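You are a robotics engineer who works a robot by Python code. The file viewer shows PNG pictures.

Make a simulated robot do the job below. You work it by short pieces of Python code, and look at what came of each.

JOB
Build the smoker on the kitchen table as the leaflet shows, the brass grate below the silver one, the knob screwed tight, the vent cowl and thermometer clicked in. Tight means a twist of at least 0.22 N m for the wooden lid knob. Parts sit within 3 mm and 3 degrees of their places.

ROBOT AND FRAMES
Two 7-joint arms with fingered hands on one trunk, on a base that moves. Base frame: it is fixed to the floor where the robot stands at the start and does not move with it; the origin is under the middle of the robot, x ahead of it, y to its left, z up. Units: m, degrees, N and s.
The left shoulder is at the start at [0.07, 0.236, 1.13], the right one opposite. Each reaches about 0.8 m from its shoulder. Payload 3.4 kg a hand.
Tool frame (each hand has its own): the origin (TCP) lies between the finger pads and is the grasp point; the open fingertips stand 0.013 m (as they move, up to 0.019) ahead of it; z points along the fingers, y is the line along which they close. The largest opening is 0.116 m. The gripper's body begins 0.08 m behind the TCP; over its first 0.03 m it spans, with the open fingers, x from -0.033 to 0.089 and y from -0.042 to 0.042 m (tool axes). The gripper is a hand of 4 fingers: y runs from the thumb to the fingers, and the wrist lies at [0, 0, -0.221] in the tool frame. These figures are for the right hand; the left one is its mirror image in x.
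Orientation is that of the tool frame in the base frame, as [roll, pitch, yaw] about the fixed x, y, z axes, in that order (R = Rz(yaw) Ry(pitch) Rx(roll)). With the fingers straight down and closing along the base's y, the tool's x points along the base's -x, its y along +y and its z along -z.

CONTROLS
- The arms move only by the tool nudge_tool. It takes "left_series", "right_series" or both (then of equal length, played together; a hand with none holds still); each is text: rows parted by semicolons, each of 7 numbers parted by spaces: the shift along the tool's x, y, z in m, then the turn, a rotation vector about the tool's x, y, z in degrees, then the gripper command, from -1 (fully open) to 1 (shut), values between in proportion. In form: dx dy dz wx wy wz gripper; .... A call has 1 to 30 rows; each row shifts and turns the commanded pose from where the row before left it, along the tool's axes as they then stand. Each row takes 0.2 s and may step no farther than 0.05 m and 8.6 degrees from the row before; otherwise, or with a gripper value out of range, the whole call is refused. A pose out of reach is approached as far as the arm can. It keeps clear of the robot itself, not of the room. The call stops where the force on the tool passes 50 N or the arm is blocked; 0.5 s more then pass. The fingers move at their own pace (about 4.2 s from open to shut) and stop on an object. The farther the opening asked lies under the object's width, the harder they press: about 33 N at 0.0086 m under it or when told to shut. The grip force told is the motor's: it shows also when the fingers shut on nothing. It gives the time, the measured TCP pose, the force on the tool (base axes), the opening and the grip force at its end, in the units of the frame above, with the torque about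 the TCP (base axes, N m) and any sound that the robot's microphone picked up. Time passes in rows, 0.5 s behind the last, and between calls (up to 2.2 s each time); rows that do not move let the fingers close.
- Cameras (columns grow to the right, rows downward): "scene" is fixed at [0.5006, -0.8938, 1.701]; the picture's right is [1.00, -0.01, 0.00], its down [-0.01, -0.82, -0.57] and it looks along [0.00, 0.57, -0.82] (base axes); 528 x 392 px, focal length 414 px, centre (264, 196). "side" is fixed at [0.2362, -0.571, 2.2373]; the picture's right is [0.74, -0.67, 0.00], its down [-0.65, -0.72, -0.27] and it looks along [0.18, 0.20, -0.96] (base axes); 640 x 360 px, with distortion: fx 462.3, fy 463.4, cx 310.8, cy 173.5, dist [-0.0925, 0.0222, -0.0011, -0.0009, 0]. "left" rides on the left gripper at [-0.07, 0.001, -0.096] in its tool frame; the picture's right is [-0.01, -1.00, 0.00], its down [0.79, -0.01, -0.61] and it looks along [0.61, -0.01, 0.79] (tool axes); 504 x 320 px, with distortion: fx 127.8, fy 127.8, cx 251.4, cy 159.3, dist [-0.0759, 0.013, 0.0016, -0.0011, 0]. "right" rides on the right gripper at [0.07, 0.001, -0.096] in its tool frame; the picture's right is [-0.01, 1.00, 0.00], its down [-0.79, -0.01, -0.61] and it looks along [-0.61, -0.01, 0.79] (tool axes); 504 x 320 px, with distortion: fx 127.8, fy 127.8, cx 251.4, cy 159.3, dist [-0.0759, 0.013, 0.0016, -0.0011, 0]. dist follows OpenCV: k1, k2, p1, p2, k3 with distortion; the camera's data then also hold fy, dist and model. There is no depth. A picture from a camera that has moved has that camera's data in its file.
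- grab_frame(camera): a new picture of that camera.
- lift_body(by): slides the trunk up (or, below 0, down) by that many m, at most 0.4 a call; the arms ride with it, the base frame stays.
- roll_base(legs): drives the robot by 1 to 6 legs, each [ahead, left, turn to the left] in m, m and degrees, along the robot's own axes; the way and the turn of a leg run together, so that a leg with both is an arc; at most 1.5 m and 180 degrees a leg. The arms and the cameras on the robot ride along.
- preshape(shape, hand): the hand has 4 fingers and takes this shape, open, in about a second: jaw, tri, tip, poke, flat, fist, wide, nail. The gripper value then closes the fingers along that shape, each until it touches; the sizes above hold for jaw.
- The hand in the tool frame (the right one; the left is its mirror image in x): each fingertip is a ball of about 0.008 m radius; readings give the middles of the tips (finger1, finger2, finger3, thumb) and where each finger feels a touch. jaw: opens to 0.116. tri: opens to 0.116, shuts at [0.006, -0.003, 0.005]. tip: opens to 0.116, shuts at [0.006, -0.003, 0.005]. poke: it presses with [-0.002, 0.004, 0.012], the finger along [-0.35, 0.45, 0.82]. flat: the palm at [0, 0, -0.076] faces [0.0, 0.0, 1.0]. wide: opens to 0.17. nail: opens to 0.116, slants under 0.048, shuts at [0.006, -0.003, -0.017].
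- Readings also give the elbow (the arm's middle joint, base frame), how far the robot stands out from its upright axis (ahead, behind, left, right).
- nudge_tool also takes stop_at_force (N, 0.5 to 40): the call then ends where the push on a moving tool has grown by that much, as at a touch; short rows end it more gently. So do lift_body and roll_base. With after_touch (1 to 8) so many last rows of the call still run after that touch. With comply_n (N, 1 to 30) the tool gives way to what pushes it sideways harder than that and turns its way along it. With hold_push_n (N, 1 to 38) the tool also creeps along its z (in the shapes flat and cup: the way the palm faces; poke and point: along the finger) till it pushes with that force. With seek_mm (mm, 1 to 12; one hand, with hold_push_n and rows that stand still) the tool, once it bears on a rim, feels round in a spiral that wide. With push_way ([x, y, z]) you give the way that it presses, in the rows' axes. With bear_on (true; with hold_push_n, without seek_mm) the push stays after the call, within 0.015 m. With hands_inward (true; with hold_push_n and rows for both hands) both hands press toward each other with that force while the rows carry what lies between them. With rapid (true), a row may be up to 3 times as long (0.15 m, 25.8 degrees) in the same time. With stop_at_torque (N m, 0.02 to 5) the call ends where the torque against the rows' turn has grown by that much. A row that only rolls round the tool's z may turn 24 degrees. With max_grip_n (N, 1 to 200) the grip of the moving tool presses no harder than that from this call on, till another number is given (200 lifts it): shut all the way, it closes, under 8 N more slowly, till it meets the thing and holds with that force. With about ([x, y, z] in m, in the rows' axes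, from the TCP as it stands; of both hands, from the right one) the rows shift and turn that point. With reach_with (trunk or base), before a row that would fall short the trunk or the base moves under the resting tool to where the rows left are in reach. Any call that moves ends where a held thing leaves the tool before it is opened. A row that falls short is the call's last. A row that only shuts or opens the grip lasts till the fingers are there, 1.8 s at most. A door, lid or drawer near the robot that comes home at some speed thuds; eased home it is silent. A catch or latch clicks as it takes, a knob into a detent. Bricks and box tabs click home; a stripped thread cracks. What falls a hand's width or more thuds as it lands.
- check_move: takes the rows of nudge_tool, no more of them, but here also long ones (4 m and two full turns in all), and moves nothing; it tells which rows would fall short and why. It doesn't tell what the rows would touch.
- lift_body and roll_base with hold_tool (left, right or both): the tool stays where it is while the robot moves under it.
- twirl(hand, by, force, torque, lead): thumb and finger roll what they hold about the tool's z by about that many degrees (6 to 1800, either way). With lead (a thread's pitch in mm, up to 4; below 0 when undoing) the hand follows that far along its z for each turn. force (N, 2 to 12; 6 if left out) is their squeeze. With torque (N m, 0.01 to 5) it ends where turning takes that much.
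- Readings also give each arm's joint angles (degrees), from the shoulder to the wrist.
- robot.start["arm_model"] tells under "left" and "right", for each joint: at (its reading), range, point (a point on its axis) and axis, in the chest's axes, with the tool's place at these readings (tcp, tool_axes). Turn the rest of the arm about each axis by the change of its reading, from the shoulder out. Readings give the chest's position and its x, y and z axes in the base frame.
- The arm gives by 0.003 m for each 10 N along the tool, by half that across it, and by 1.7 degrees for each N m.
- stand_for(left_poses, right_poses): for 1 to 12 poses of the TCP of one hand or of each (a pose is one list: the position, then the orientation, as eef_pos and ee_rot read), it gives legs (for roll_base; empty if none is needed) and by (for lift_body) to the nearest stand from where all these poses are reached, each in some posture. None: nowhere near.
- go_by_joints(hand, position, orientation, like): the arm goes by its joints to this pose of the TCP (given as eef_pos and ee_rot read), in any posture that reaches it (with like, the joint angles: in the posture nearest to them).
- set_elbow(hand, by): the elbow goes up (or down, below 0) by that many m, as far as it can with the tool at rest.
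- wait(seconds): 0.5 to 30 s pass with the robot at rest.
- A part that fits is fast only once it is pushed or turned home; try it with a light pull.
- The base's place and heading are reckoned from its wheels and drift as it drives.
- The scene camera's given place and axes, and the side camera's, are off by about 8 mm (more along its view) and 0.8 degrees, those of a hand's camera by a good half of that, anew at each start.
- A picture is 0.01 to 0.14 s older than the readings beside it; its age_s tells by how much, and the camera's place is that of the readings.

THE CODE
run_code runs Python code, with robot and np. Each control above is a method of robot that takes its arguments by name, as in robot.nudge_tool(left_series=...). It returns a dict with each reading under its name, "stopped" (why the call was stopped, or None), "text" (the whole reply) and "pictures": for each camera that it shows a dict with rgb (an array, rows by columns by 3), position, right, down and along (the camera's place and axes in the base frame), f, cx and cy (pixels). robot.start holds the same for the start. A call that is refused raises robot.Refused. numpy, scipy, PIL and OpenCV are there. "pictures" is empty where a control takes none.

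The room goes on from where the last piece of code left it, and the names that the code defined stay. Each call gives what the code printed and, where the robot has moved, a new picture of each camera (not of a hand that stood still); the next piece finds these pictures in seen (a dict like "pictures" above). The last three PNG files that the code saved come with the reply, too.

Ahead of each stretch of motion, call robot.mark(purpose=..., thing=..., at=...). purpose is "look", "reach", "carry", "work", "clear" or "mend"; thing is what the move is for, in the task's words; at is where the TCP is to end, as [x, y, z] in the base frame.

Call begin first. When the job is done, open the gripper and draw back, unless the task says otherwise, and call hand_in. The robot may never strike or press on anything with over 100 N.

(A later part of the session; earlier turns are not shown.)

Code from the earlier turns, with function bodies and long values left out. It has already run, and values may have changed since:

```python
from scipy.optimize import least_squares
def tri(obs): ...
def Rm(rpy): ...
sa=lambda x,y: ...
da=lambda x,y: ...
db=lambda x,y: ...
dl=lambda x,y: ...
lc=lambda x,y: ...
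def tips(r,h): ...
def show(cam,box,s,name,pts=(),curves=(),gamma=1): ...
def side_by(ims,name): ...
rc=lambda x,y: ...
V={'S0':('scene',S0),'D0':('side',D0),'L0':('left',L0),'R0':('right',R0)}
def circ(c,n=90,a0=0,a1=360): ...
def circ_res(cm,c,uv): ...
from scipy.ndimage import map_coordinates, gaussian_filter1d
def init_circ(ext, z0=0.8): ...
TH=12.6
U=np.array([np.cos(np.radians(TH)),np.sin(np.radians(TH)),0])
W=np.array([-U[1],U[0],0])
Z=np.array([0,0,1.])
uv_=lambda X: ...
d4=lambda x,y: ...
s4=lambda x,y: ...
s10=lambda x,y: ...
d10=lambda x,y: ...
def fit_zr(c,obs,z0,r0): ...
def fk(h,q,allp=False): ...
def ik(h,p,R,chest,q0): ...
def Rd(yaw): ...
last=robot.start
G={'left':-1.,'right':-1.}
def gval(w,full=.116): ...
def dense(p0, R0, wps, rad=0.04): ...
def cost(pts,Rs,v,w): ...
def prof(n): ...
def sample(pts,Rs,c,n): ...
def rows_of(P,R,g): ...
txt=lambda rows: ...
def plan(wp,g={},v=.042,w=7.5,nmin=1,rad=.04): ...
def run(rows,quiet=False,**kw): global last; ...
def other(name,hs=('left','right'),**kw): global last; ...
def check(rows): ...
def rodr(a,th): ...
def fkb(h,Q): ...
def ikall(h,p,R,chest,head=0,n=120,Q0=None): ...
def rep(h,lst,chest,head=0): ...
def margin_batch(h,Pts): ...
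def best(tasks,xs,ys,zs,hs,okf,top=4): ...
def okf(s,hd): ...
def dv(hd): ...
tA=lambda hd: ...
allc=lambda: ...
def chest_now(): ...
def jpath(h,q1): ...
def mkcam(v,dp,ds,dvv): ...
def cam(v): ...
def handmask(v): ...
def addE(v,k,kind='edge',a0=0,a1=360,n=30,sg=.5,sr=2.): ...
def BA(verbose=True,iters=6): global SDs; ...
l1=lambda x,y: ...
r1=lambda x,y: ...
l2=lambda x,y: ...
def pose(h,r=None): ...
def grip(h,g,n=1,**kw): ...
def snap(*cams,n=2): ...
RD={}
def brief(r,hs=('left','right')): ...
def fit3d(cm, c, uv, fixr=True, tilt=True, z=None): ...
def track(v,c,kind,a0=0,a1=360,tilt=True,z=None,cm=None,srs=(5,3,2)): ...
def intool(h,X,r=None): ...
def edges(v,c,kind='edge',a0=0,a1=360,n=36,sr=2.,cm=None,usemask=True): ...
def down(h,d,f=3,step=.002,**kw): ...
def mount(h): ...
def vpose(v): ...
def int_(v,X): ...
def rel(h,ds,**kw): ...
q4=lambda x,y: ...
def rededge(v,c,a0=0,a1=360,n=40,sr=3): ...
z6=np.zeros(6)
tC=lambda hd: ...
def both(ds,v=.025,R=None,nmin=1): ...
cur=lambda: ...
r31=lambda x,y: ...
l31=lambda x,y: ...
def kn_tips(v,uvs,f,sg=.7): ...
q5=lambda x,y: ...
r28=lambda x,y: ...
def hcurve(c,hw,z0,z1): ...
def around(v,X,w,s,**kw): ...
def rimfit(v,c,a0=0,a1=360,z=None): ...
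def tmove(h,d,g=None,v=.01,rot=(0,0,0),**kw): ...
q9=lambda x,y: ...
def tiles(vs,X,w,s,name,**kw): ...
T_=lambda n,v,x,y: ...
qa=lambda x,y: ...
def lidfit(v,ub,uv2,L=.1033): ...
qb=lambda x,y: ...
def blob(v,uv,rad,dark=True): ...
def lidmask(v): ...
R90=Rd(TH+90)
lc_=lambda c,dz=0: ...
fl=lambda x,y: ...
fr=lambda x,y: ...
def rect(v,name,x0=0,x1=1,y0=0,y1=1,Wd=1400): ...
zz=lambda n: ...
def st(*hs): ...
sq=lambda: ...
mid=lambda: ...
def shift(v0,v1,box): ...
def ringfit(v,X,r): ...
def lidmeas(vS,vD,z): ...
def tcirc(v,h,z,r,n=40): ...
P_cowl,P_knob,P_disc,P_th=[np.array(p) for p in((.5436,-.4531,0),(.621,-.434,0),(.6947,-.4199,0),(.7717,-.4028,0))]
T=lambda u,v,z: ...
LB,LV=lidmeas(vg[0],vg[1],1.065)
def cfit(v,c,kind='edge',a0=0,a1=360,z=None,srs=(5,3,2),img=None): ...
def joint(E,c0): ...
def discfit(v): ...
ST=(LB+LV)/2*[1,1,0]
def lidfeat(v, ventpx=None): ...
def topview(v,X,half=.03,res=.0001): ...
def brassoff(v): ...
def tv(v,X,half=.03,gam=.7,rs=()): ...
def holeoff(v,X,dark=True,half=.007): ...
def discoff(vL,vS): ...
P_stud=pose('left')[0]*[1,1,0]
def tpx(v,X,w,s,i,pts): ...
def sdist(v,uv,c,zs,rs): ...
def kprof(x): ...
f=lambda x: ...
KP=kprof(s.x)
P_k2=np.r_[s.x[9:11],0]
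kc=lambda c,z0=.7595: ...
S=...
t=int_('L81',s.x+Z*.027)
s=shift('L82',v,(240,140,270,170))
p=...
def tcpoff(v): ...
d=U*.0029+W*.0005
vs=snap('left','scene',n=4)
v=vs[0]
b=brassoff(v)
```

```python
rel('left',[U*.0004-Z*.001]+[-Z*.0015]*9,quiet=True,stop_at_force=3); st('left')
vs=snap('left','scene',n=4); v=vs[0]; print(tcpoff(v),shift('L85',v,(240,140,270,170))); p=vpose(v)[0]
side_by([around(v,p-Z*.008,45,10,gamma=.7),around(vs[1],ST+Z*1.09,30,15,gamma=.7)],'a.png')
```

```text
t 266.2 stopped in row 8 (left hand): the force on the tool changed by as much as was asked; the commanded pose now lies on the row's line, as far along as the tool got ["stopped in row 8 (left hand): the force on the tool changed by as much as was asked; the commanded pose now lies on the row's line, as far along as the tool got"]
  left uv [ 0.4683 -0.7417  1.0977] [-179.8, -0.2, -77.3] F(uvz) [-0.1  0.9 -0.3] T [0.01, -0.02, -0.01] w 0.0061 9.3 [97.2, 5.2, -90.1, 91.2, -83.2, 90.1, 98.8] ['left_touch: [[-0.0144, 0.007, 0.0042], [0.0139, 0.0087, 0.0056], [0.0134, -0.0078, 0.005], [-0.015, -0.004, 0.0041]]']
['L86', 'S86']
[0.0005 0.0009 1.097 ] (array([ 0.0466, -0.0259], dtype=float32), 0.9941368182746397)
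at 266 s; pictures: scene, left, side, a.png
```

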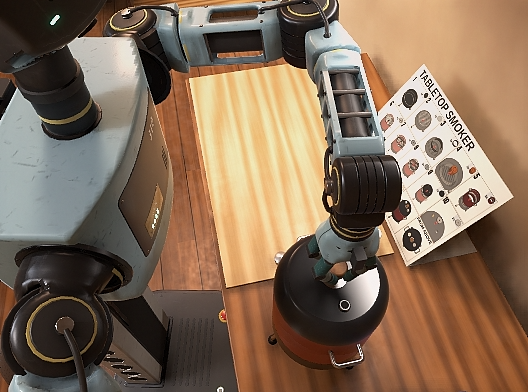

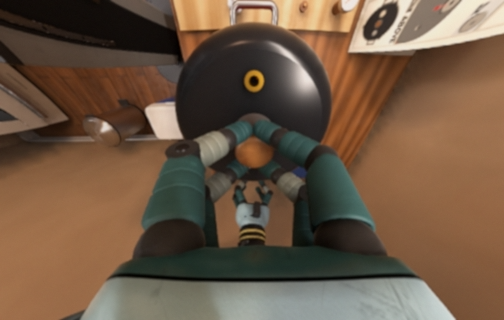

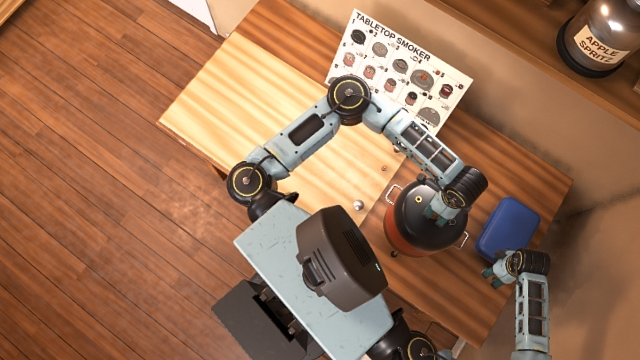

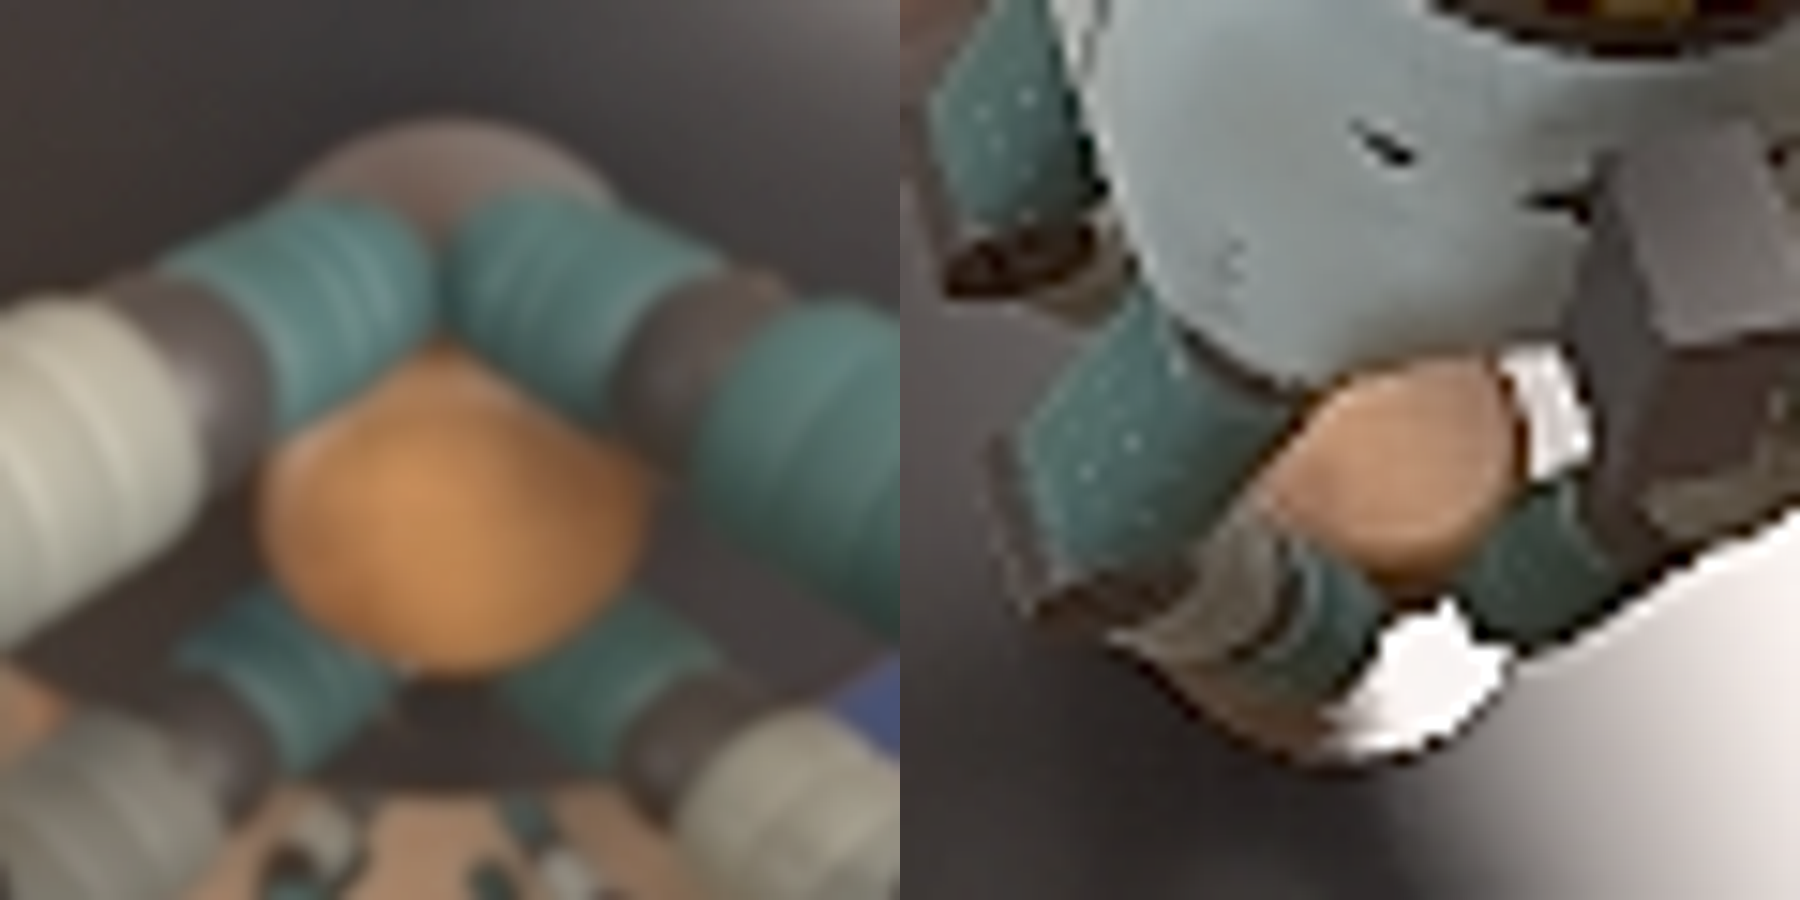

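```python
robot.mark(purpose='work',thing='wooden lid knob',at=list(map(float,P_stud+Z*1.091)))
def rollrows(a,g,w=22,dz=0):
    n=1
    while prof(n)[-1]<abs(a)/w: n+=1
    k=np.diff(prof(n)); k/=k.sum(); return [np.r_[0,0,dz*x,0,0,a*x,g] for x in k]
try: run({'left':rollrows(255,1,20)},quiet=True,hold_push_n=4,stop_at_torque=.14,about=[0,.0007,0])
except robot.Refused as e:
    print(e); run({'left':rollrows(255,1,20)},quiet=True,hold_push_n=4,stop_at_torque=.14)
st('left'); print(last["left joints allow a turn about the tool's z of"] if "left joints allow a turn about the tool's z of" in last else [l for l in last['text'].split('\n') if 'allow' in l])
vs=snap('left','scene','side',n=3); v=vs[0]; p=vpose(v)[0]; print(uv_(p-ST),shift('L86',v,(240,140,270,170)))
side_by([show(cam(v),(175,40,335,220),5,None,gamma=.7),around(vs[1],ST+Z*1.06,60,8,gamma=.7,curves=[circ(np.r_[LB,.009],16),circ(np.r_[LV,.009],16),circ(np.r_[ST[:2],1.0563,.0757],80)])],'a.png')
```

```text
t 269.8 None []
  left uv [ 0.467  -0.7401  1.0964] [-180.0, -0.3, 27.7] F(uvz) [-1.6 -1.1  3.4] T [0.03, 0.0, 0.01] w 0.0062 9.2 [92.4, 4.9, -85.6, 91.2, -87.7, 94.6, -155.9] ['left_touch: [[-0.0137, 0.0074, 0.0048], [0.0145, 0.0084, 0.005], [0.0138, -0.0084, 0.0051], [-0.0145, -0.0047, 0.0039]]']
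[10.0, -330.0]
['L87', 'S87', 'D87']
[-0.0031 -0.0002  1.0961] (array([2.359 , 1.2661], dtype=float32), 0.9126472526541757)
at 270 s; pictures: scene, left, side, a.png
```

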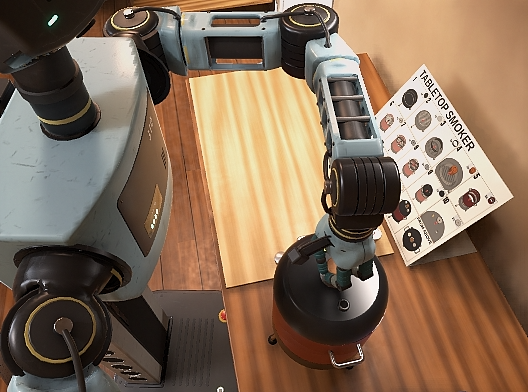

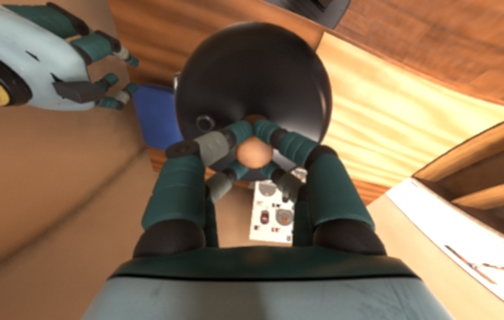

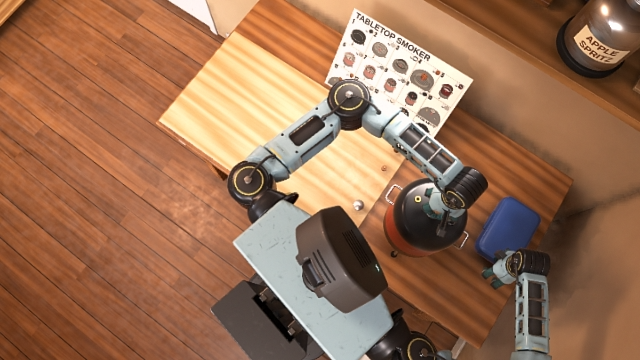

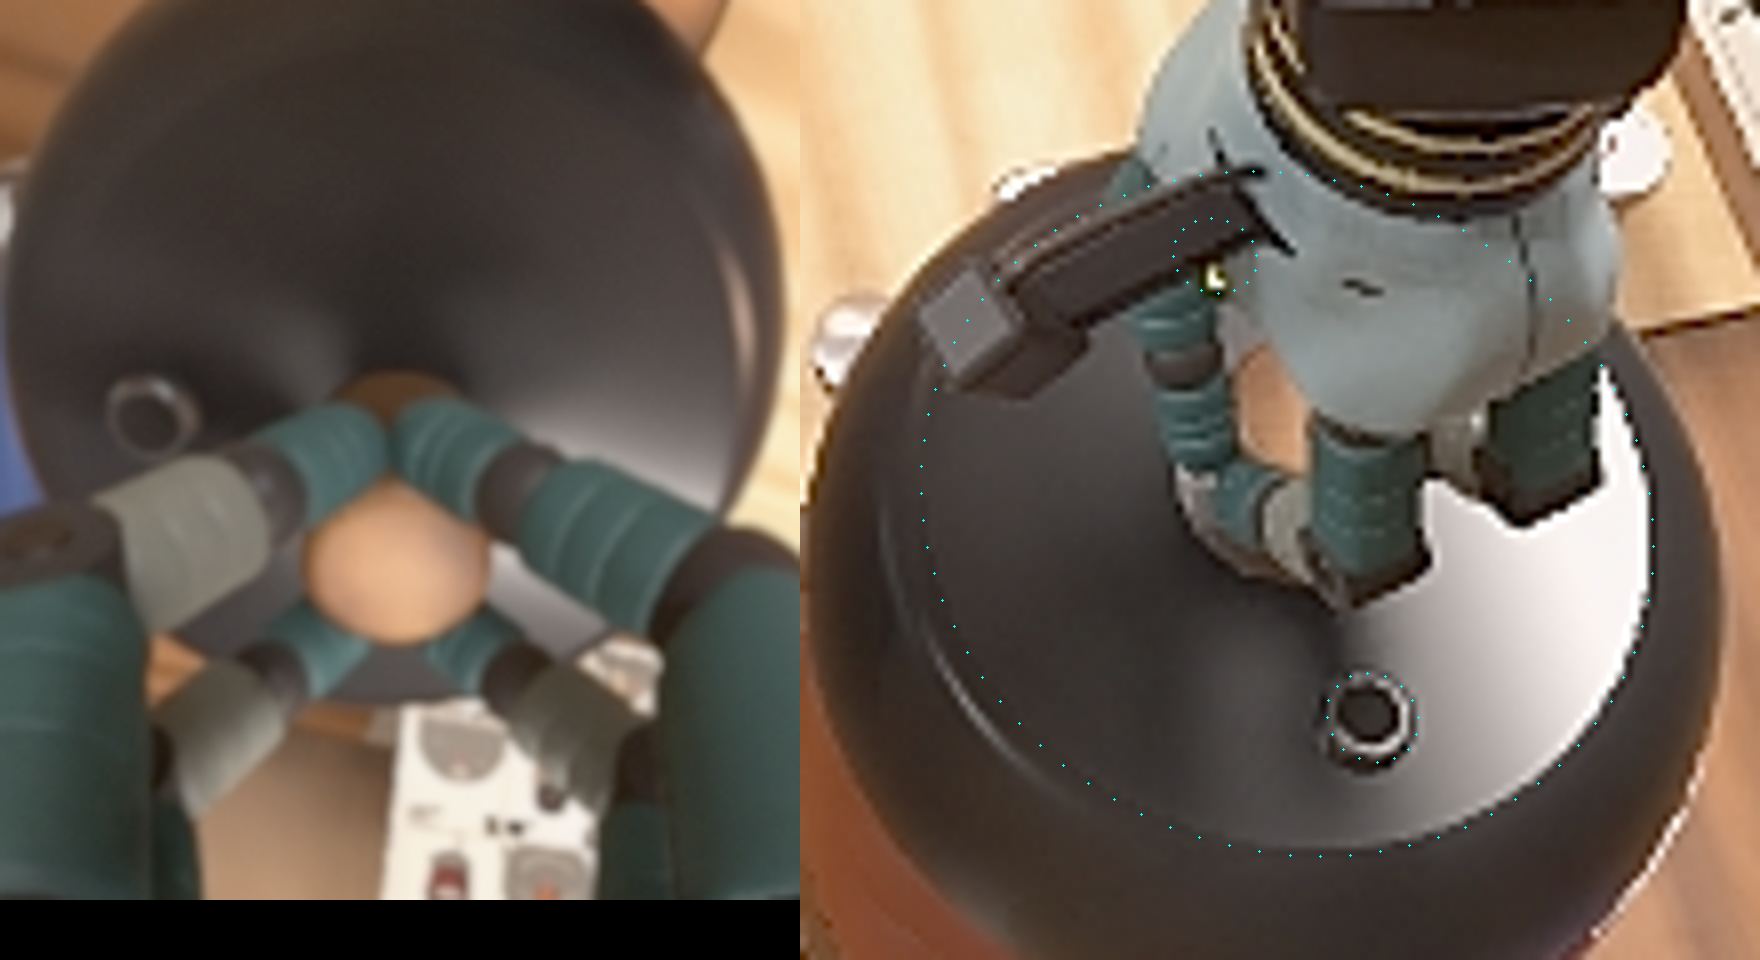

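```python
go=gval(.025)
def stroke(first=(0,0,0),N=12,push=5,tq=.14):
    j=last['left_joint angles'][6]; back=162-j
    run({'left':[np.r_[first,0,0,0,go],np.r_[z6,go]]+rollrows(-back,go,23.9)+[np.r_[z6,go],np.r_[z6,1]]},quiet=True,max_grip_n=N); st('left'); print(last['left_fingertips'])
    if last['stopped']: return
    if last['left_finger_force']<N*.6: grip('left',1,1,quiet=True); st('left')
    run({'left':rollrows(last['left_joint angles'][6]+158,1,18)},quiet=True,hold_push_n=push,stop_at_torque=tq); st('left')
stroke((-.0003,.0007,-.0008))
vs=snap('left','scene','side',n=3); v=vs[0]; p=vpose(v)[0]; print(uv_(p-ST))
def lidpic(vs,name='a.png'):
    cs=[circ(np.r_[LB,.009],16),circ(np.r_[LV,.009],16),circ(np.r_[ST[:2],1.0563,.0757],80)]
    side_by([show(cam(vs[0]),(195,50,315,200),4,None,gamma=.7),around(vs[1],ST+Z*1.06,55,7,gamma=.7,curves=cs),around(vs[2],ST+Z*1.06,40,9,gamma=.7,curves=cs)],name)
lidpic(vs)
```

```text
t 275.3 None []
  left uv [ 0.4684 -0.7404  1.096 ] [179.9, -0.1, -14.4] F(uvz) [ 1.  -0.1 -0.1] T [0.0, 0.01, 0.01] w 0.0102 8.6 [98.5, 5.1, -91.6, 91.2, -81.9, 88.8, 161.6] ['left_touch: [[-0.0136, 0.0091, 0.0053], [0.0143, 0.0067, 0.0037], [0.0129, -0.0076, 0.0043], [-0.0153, -0.0094, 0.0059]]']
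[[-0.0192, 0.0118, 0.0042], [0.0188, 0.011, 0.0036], [0.0196, -0.0096, 0.0034], [-0.0187, -0.0117, 0.0038]]
t 280.0 None []
  left uv [ 0.4694 -0.7392  1.0935] [180.0, -0.4, 25.9] F(uvz) [ 2.  -1.7  4. ] T [-0.04, 0.05, 0.07] w 0.0102 11.9 [92.4, 4.9, -85.9, 91.3, -88.0, 94.3, -157.4] ['left_touch: [[-0.015, 0.0076, 0.0044], [0.0145, 0.0057, 0.0037], [0.0141, -0.0066, 0.0044], [-0.0155, -0.0077, 0.0034]]']
['L88', 'S88', 'D88']
[-0.0002  0.0011  1.0955]
at 280 s; pictures: scene, left, side, a.png
```

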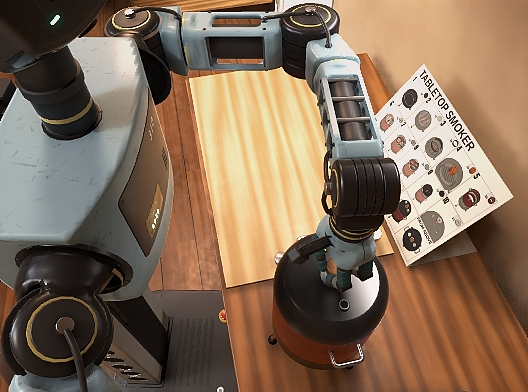

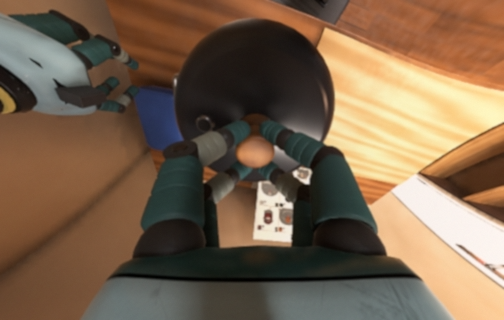

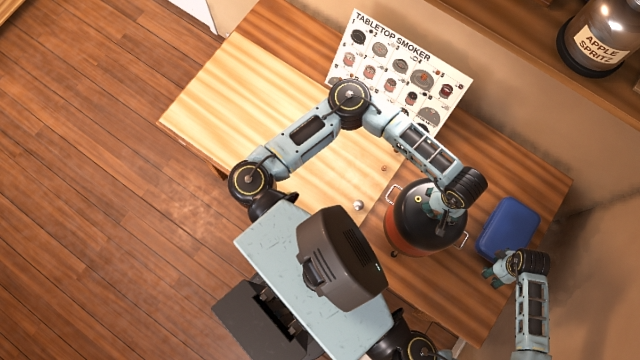

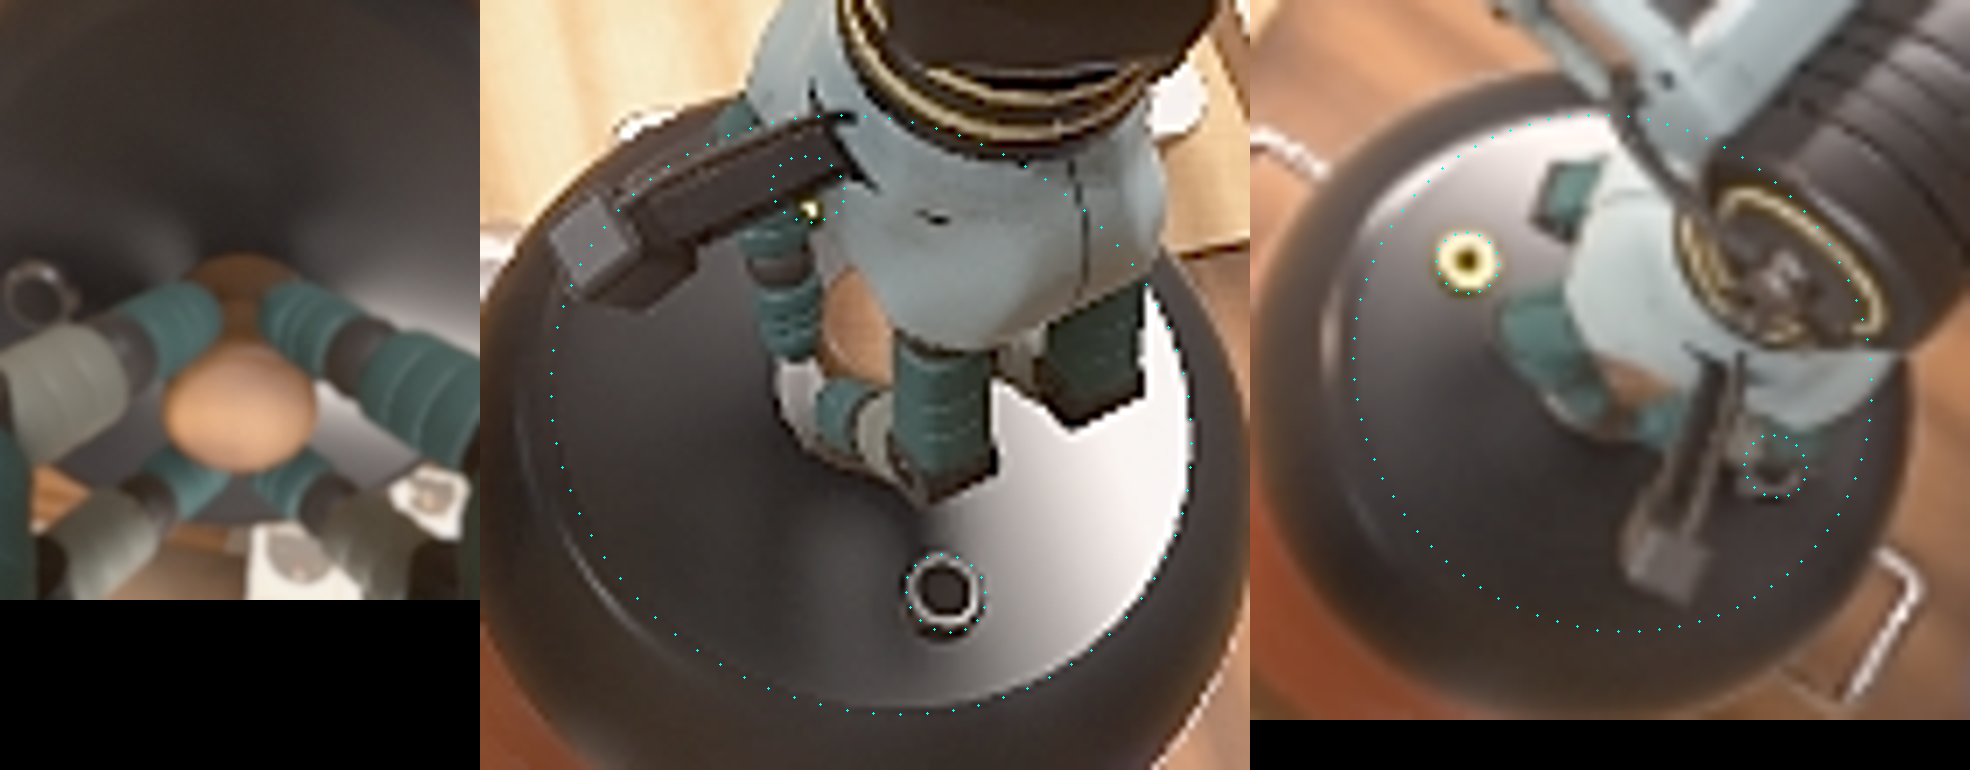

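```python
other('wait',hs=(),seconds=.8); st('left')
def lidz(v):
    # hand height over the lid from the lid's outline and sockets is noisy; use the joints instead
    return np.array(RD[v]['left_joint angles'])
for v in('L82','L85','L86','L87','L88'): print(v,RD[v]['left_eef_pos'][2],vpose(v)[0][2].round(4))
for a,b in(('S87','S88'),('S86','S87'),('S85','S86'),('S84','S85')):
    s=shift(a,b,(335,170,380,205))[0]; s2=shift('D'+a[1:],'D'+b[1:],(455,172,475,196))[0]; X=np.r_[P_stud[:2],1.335]
    print(a,b,s,s2,uv_(tri([(cam(a),cam(a).proj(X)+s),(cam('D87'),cam('D87').proj(X)+s2)])[0]-X)) if 'D'+a[1:] in V and 'D'+b[1:] in V else None
    break
```

```text
t 280.8 stopped: None {}
t 280.8 None []
  left uv [ 0.4694 -0.7392  1.0934] [180.0, -0.4, 25.9] F(uvz) [ 2.  -0.7  4.7] T [0.01, 0.02, 0.04] w 0.0102 11.8 [92.4, 4.9, -85.9, 91.3, -88.0, 94.3, -157.4] ['left_touch: [[-0.0152, 0.0079, 0.0042], [0.0152, 0.0065, 0.0047], [0.014, -0.0071, 0.0039], [-0.0143, -0.0086, 0.004]]']
L82 0.7922 0.7917
L85 1.1044 1.1028
L86 1.0977 1.097
L87 1.0964 1.0961
L88 1.0935 1.0955
S87 S88 [0.0995 0.9455] [-0.158   0.1085] [ 0.0004 -0.0001 -0.0017]
at 281 s; pictures: scene, side
```

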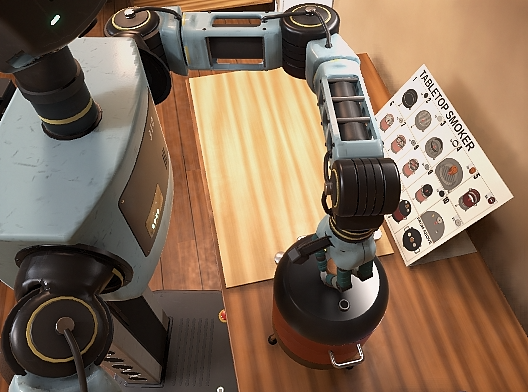

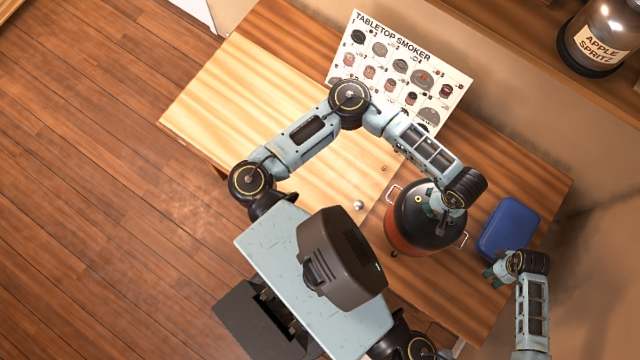

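```python
def regrip(first=(0,0,0),N=12):
    j=last['left_joint angles'][6]; back=162-j
    run({'left':[np.r_[first,0,0,0,go],np.r_[z6,go]]+rollrows(-back,go,23.9)+[np.r_[z6,go],np.r_[z6,1]]},quiet=True,max_grip_n=N); st('left'); print(last['left_fingertips'])
    return not last['stopped']
if regrip((0,0,-.0011),14):
    run({'left':rollrows(last['left_joint angles'][6]+158,1,13)},quiet=True,hold_push_n=8,stop_at_torque=.13); st('left')
vs=snap('left','scene','side',n=3); print(uv_(vpose(vs[0])[0]-ST)); lidpic(vs)
```

```text
t 286.5 None []
  left uv [ 0.4683 -0.7413  1.0937] [-179.9, 0.0, -14.6] F(uvz) [-1.8 -0.5 -0.7] T [-0.03, 0.05, 0.02] w 0.0116 10.1 [97.9, 5.1, -91.6, 91.3, -82.4, 88.9, 161.5] ['left_touch: [[-0.014, 0.0086, 0.0046], [0.014, 0.0076, 0.004], [0.0143, -0.0092, 0.0037], [-0.0147, -0.0079, 0.0039]]']
[[-0.0192, 0.0112, 0.0044], [0.0186, 0.0101, 0.0024], [0.0188, -0.0122, 0.0023], [-0.02, -0.0109, 0.0023]]
t 292.5 None []
  left uv [ 0.4689 -0.7414  1.0912] [179.7, 0.0, 26.1] F(uvz) [1.9 0.5 9.3] T [-0.01, 0.0, 0.07] w 0.0101 14.3 [92.2, 5.1, -86.2, 91.4, -88.1, 93.5, -157.6] ['left_touch: [[-0.0137, 0.0087, 0.004], [0.0137, 0.007, 0.0043], [0.0147, -0.0088, 0.0038], [-0.0145, -0.0068, 0.0036]]']
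['L89', 'S89', 'D89']
[-0.001  -0.0015  1.0915]
at 293 s; pictures: scene, left, side, a.png
```

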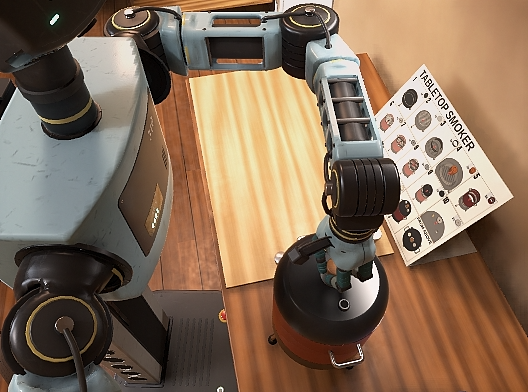

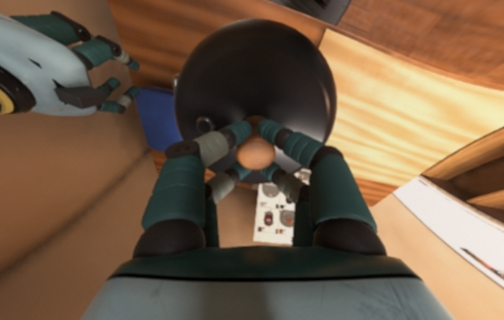

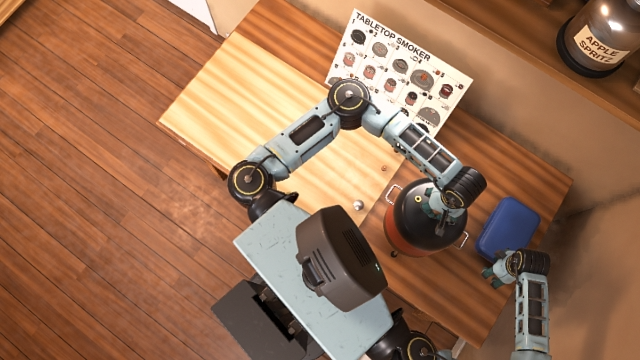

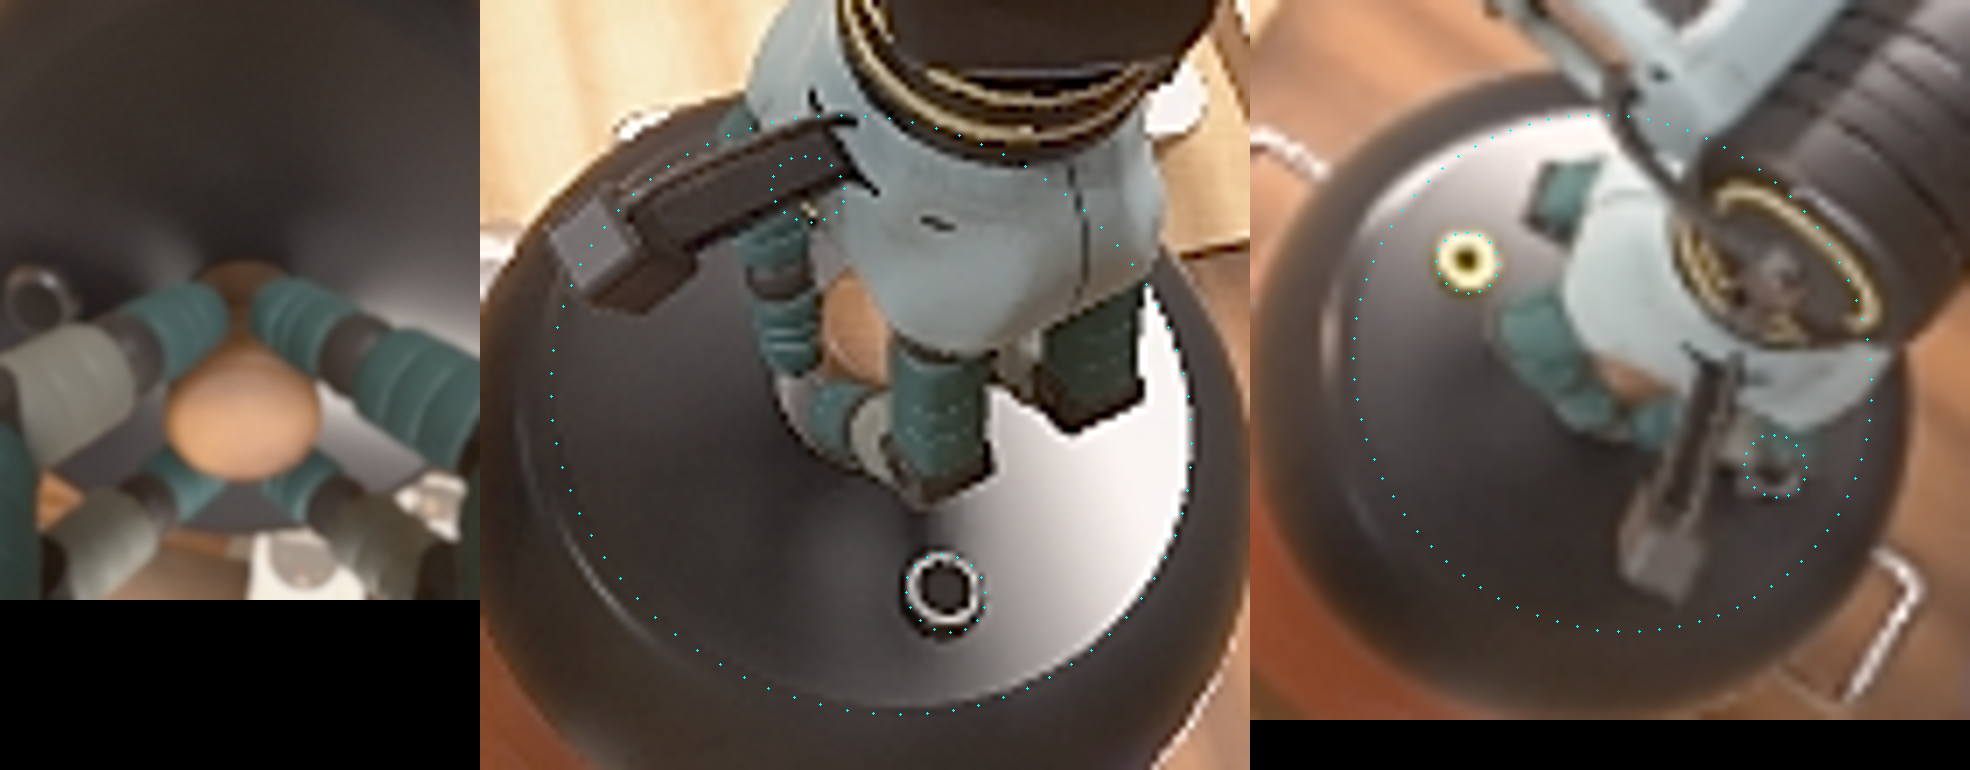

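```python
if regrip((0,0,-.0035),16):
    run({'left':[np.r_[0,0,0,0,0,a,1] for a in[4,8]+[10]*28]},quiet=True,hold_push_n=9,stop_at_torque=.16); st('left')
    other('wait',hs=(),seconds=.6); st('left')
vs=snap('left','scene','side',n=3); print(uv_(vpose(vs[0])[0]-ST)); lidpic(vs)
```

```text
t 298.1 None []
  left uv [ 0.4693 -0.7408  1.0919] [179.9, -0.1, -14.4] F(uvz) [-0.2 -0.4  0.7] T [0.01, 0.0, -0.02] w 0.012 11.4 [97.9, 5.1, -91.7, 91.4, -82.5, 88.7, 161.8] ['left_touch: [[-0.0139, 0.0087, 0.0041], [0.0146, 0.0077, 0.0033], [0.0136, -0.0086, 0.0037], [-0.0149, -0.0074, 0.0026]]']
[[-0.0195, 0.0108, 0.003], [0.0191, 0.0109, 0.0043], [0.0191, -0.0112, 0.0038], [-0.0192, -0.0102, 0.0022]]
t 304.8 None []
  left uv [ 0.4683 -0.7405  1.0905] [179.5, -0.1, 53.6] F(uvz) [ 1.6 -0.3  8.3] T [0.07, -0.03, 0.03] w 0.0128 16.6 [92.5, 5.0, -86.8, 91.4, -88.0, 93.2, -129.9] ['left_touch: [[-0.0131, 0.007, 0.0032], [0.0143, 0.0077, 0.0038], [0.0154, -0.0093, 0.0042], [-0.0145, -0.0073, 0.0032]]']
t 305.4 stopped: None {}
t 305.4 None []
  left uv [ 0.4683 -0.7405  1.0905] [179.5, -0.1, 53.5] F(uvz) [ 2.2 -0.3  7.9] T [0.03, -0.02, 0.06] w 0.0128 15.9 [92.5, 5.0, -86.8, 91.4, -88.0, 93.2, -130.0] ['left_touch: [[-0.0137, 0.0069, 0.0032], [0.0142, 0.0086, 0.0042], [0.0153, -0.0096, 0.0038], [-0.0153, -0.0073, 0.0033]]']
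['L90', 'S90', 'D90']
[ 0.0002 -0.0006  1.0896]
at 305 s; pictures: scene, left, side, a.png
```

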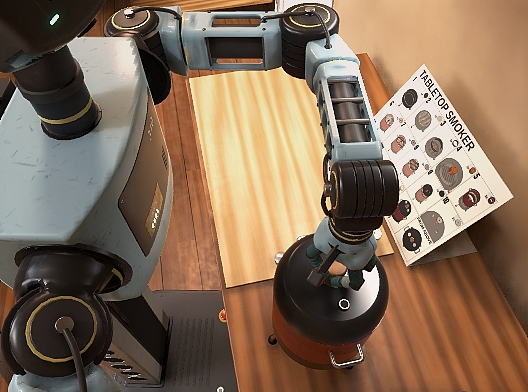

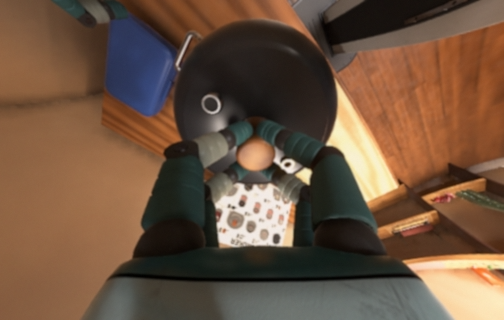

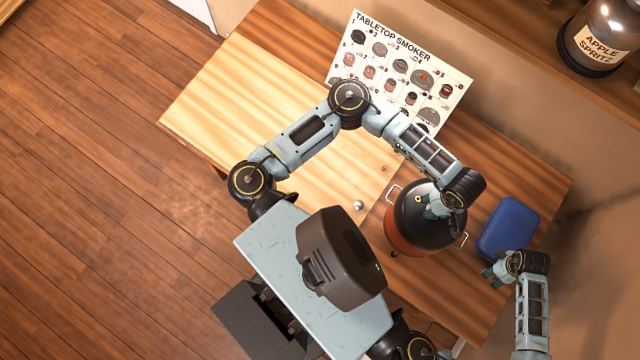

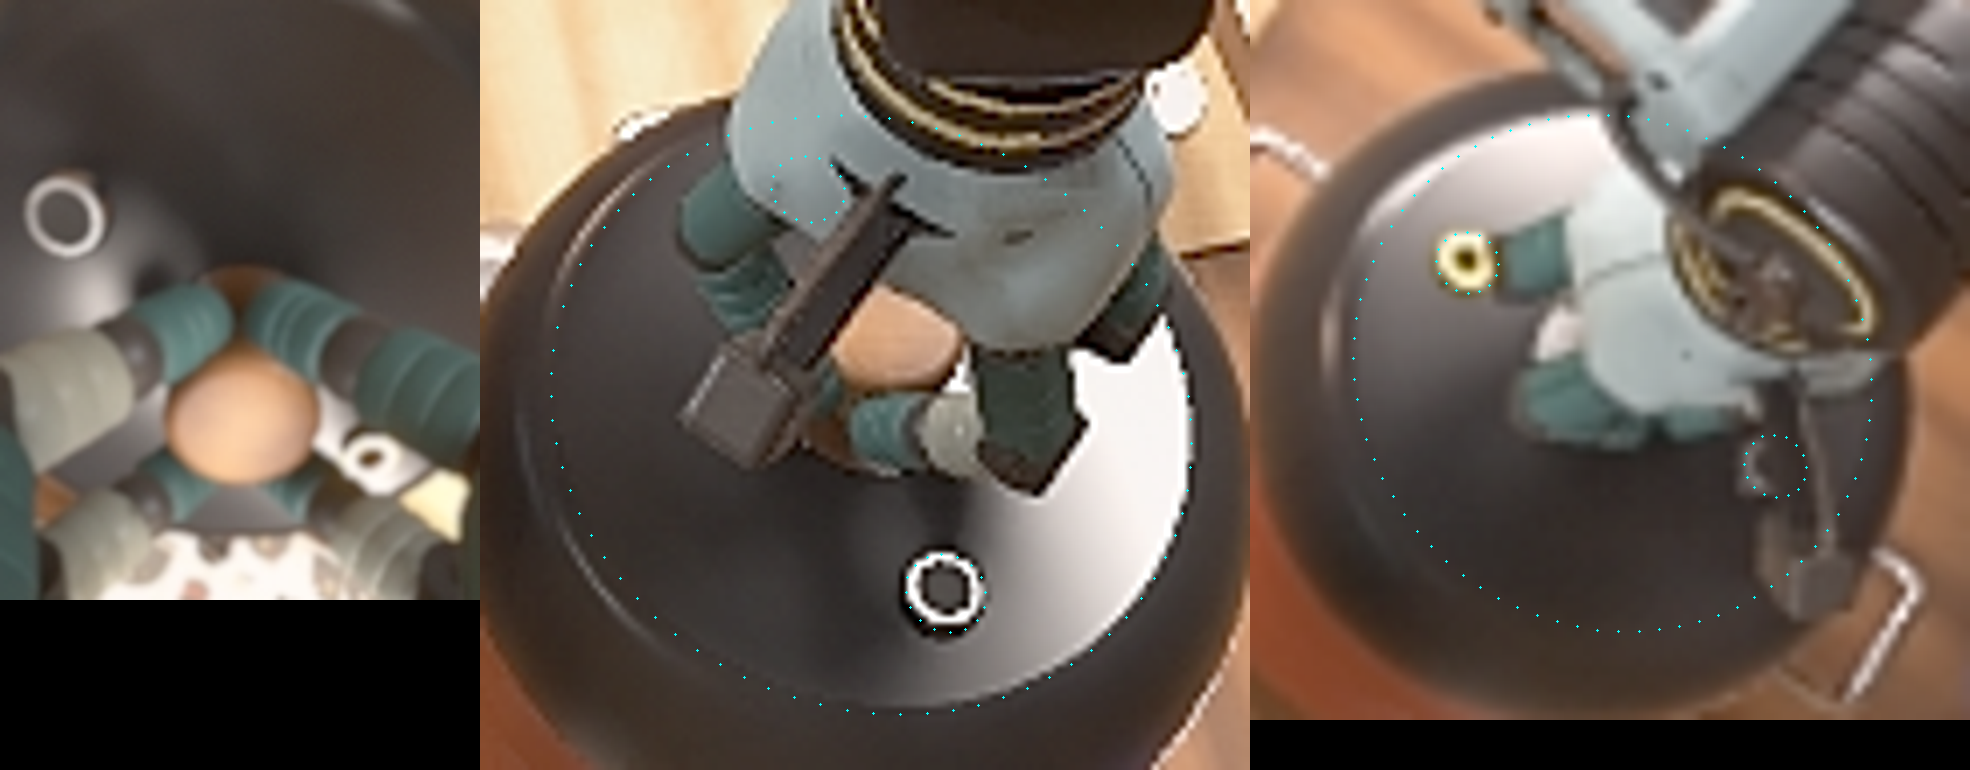

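```python
from scipy.ndimage import gaussian_filter1d
ims=[]
for v in('L86','L87','L88','L89','L90'):
    im=V[v][1]['rgb'].astype(float); cm=cam(v); p,R=vpose(v)
    def edge(r0,r1,c0=252,c1=258):
        rows_=np.arange(r0-5,r1+5,.05); pr=np.stack([np.mean([map_coordinates(im[...,k],[rows_,np.full_like(rows_,c)],order=3) for c in range(c0,c1)],0) for k in range(3)],1)
        g=np.linalg.norm(gaussian_filter1d((pr/255)**2.2,8,axis=0,order=1),axis=1); g[(rows_<r0)|(rows_>r1)]=0; return rows_[g.argmax()]
    e=[edge(12,32),edge(110,119),edge(165,173.5),edge(176.5,186)]
    tn=[(lambda d:d[0]/d[2])(Rd(np.degrees(np.arctan2(-R[1,0],-R[0,0]))).T@cm.ray(np.array([254.5,r]))) for r in e]
    # unknown: a (camera to axis), H (camera over lid top): lid far edge r=.0775 at 0, near silhouette r=.0955 at -.026
    A=np.array([[1,-tn[3]],[1,-tn[0]]]); a,H=np.linalg.solve(A,[-.078,.0975+tn[0]*.040])
    print(v,np.round(e,2),'a %.4f H %.4f'%(a,H),'knob top over lid %.4f'%(H-(a+.016)/tn[2]),'disc r %.4f'%(a-tn[1]*(H-.002)))
    ims.append(show(cm,(225,105,290,195),6,None,gamma=.7))
side_by(ims,'a.png')
side_by([tv(v,ST+Z*1.095,rs=[.0165]) for v in('S86','S88','S90')],'b.png')
```

```text
L86 [ 21.55 113.25 166.8  180.95] a 0.0629 H 0.1282 knob top over lid 0.0388 disc r 0.0218
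L87 [ 21.25 114.45 167.15 181.25] a 0.0622 H 0.1278 knob top over lid 0.0391 disc r 0.0205
L88 [ 18.2  113.7  166.45 181.65] a 0.0619 H 0.1249 knob top over lid 0.0369 disc r 0.0209
L89 [ 18.4  115.45 168.55 183.8 ] a 0.0612 H 0.1223 knob top over lid 0.0365 disc r 0.0205
L90 [ 19.05 116.35 169.55 184.65] a 0.0626 H 0.1210 knob top over lid 0.0356 disc r 0.0209
at 305 s; pictures: a.png, b.png
```

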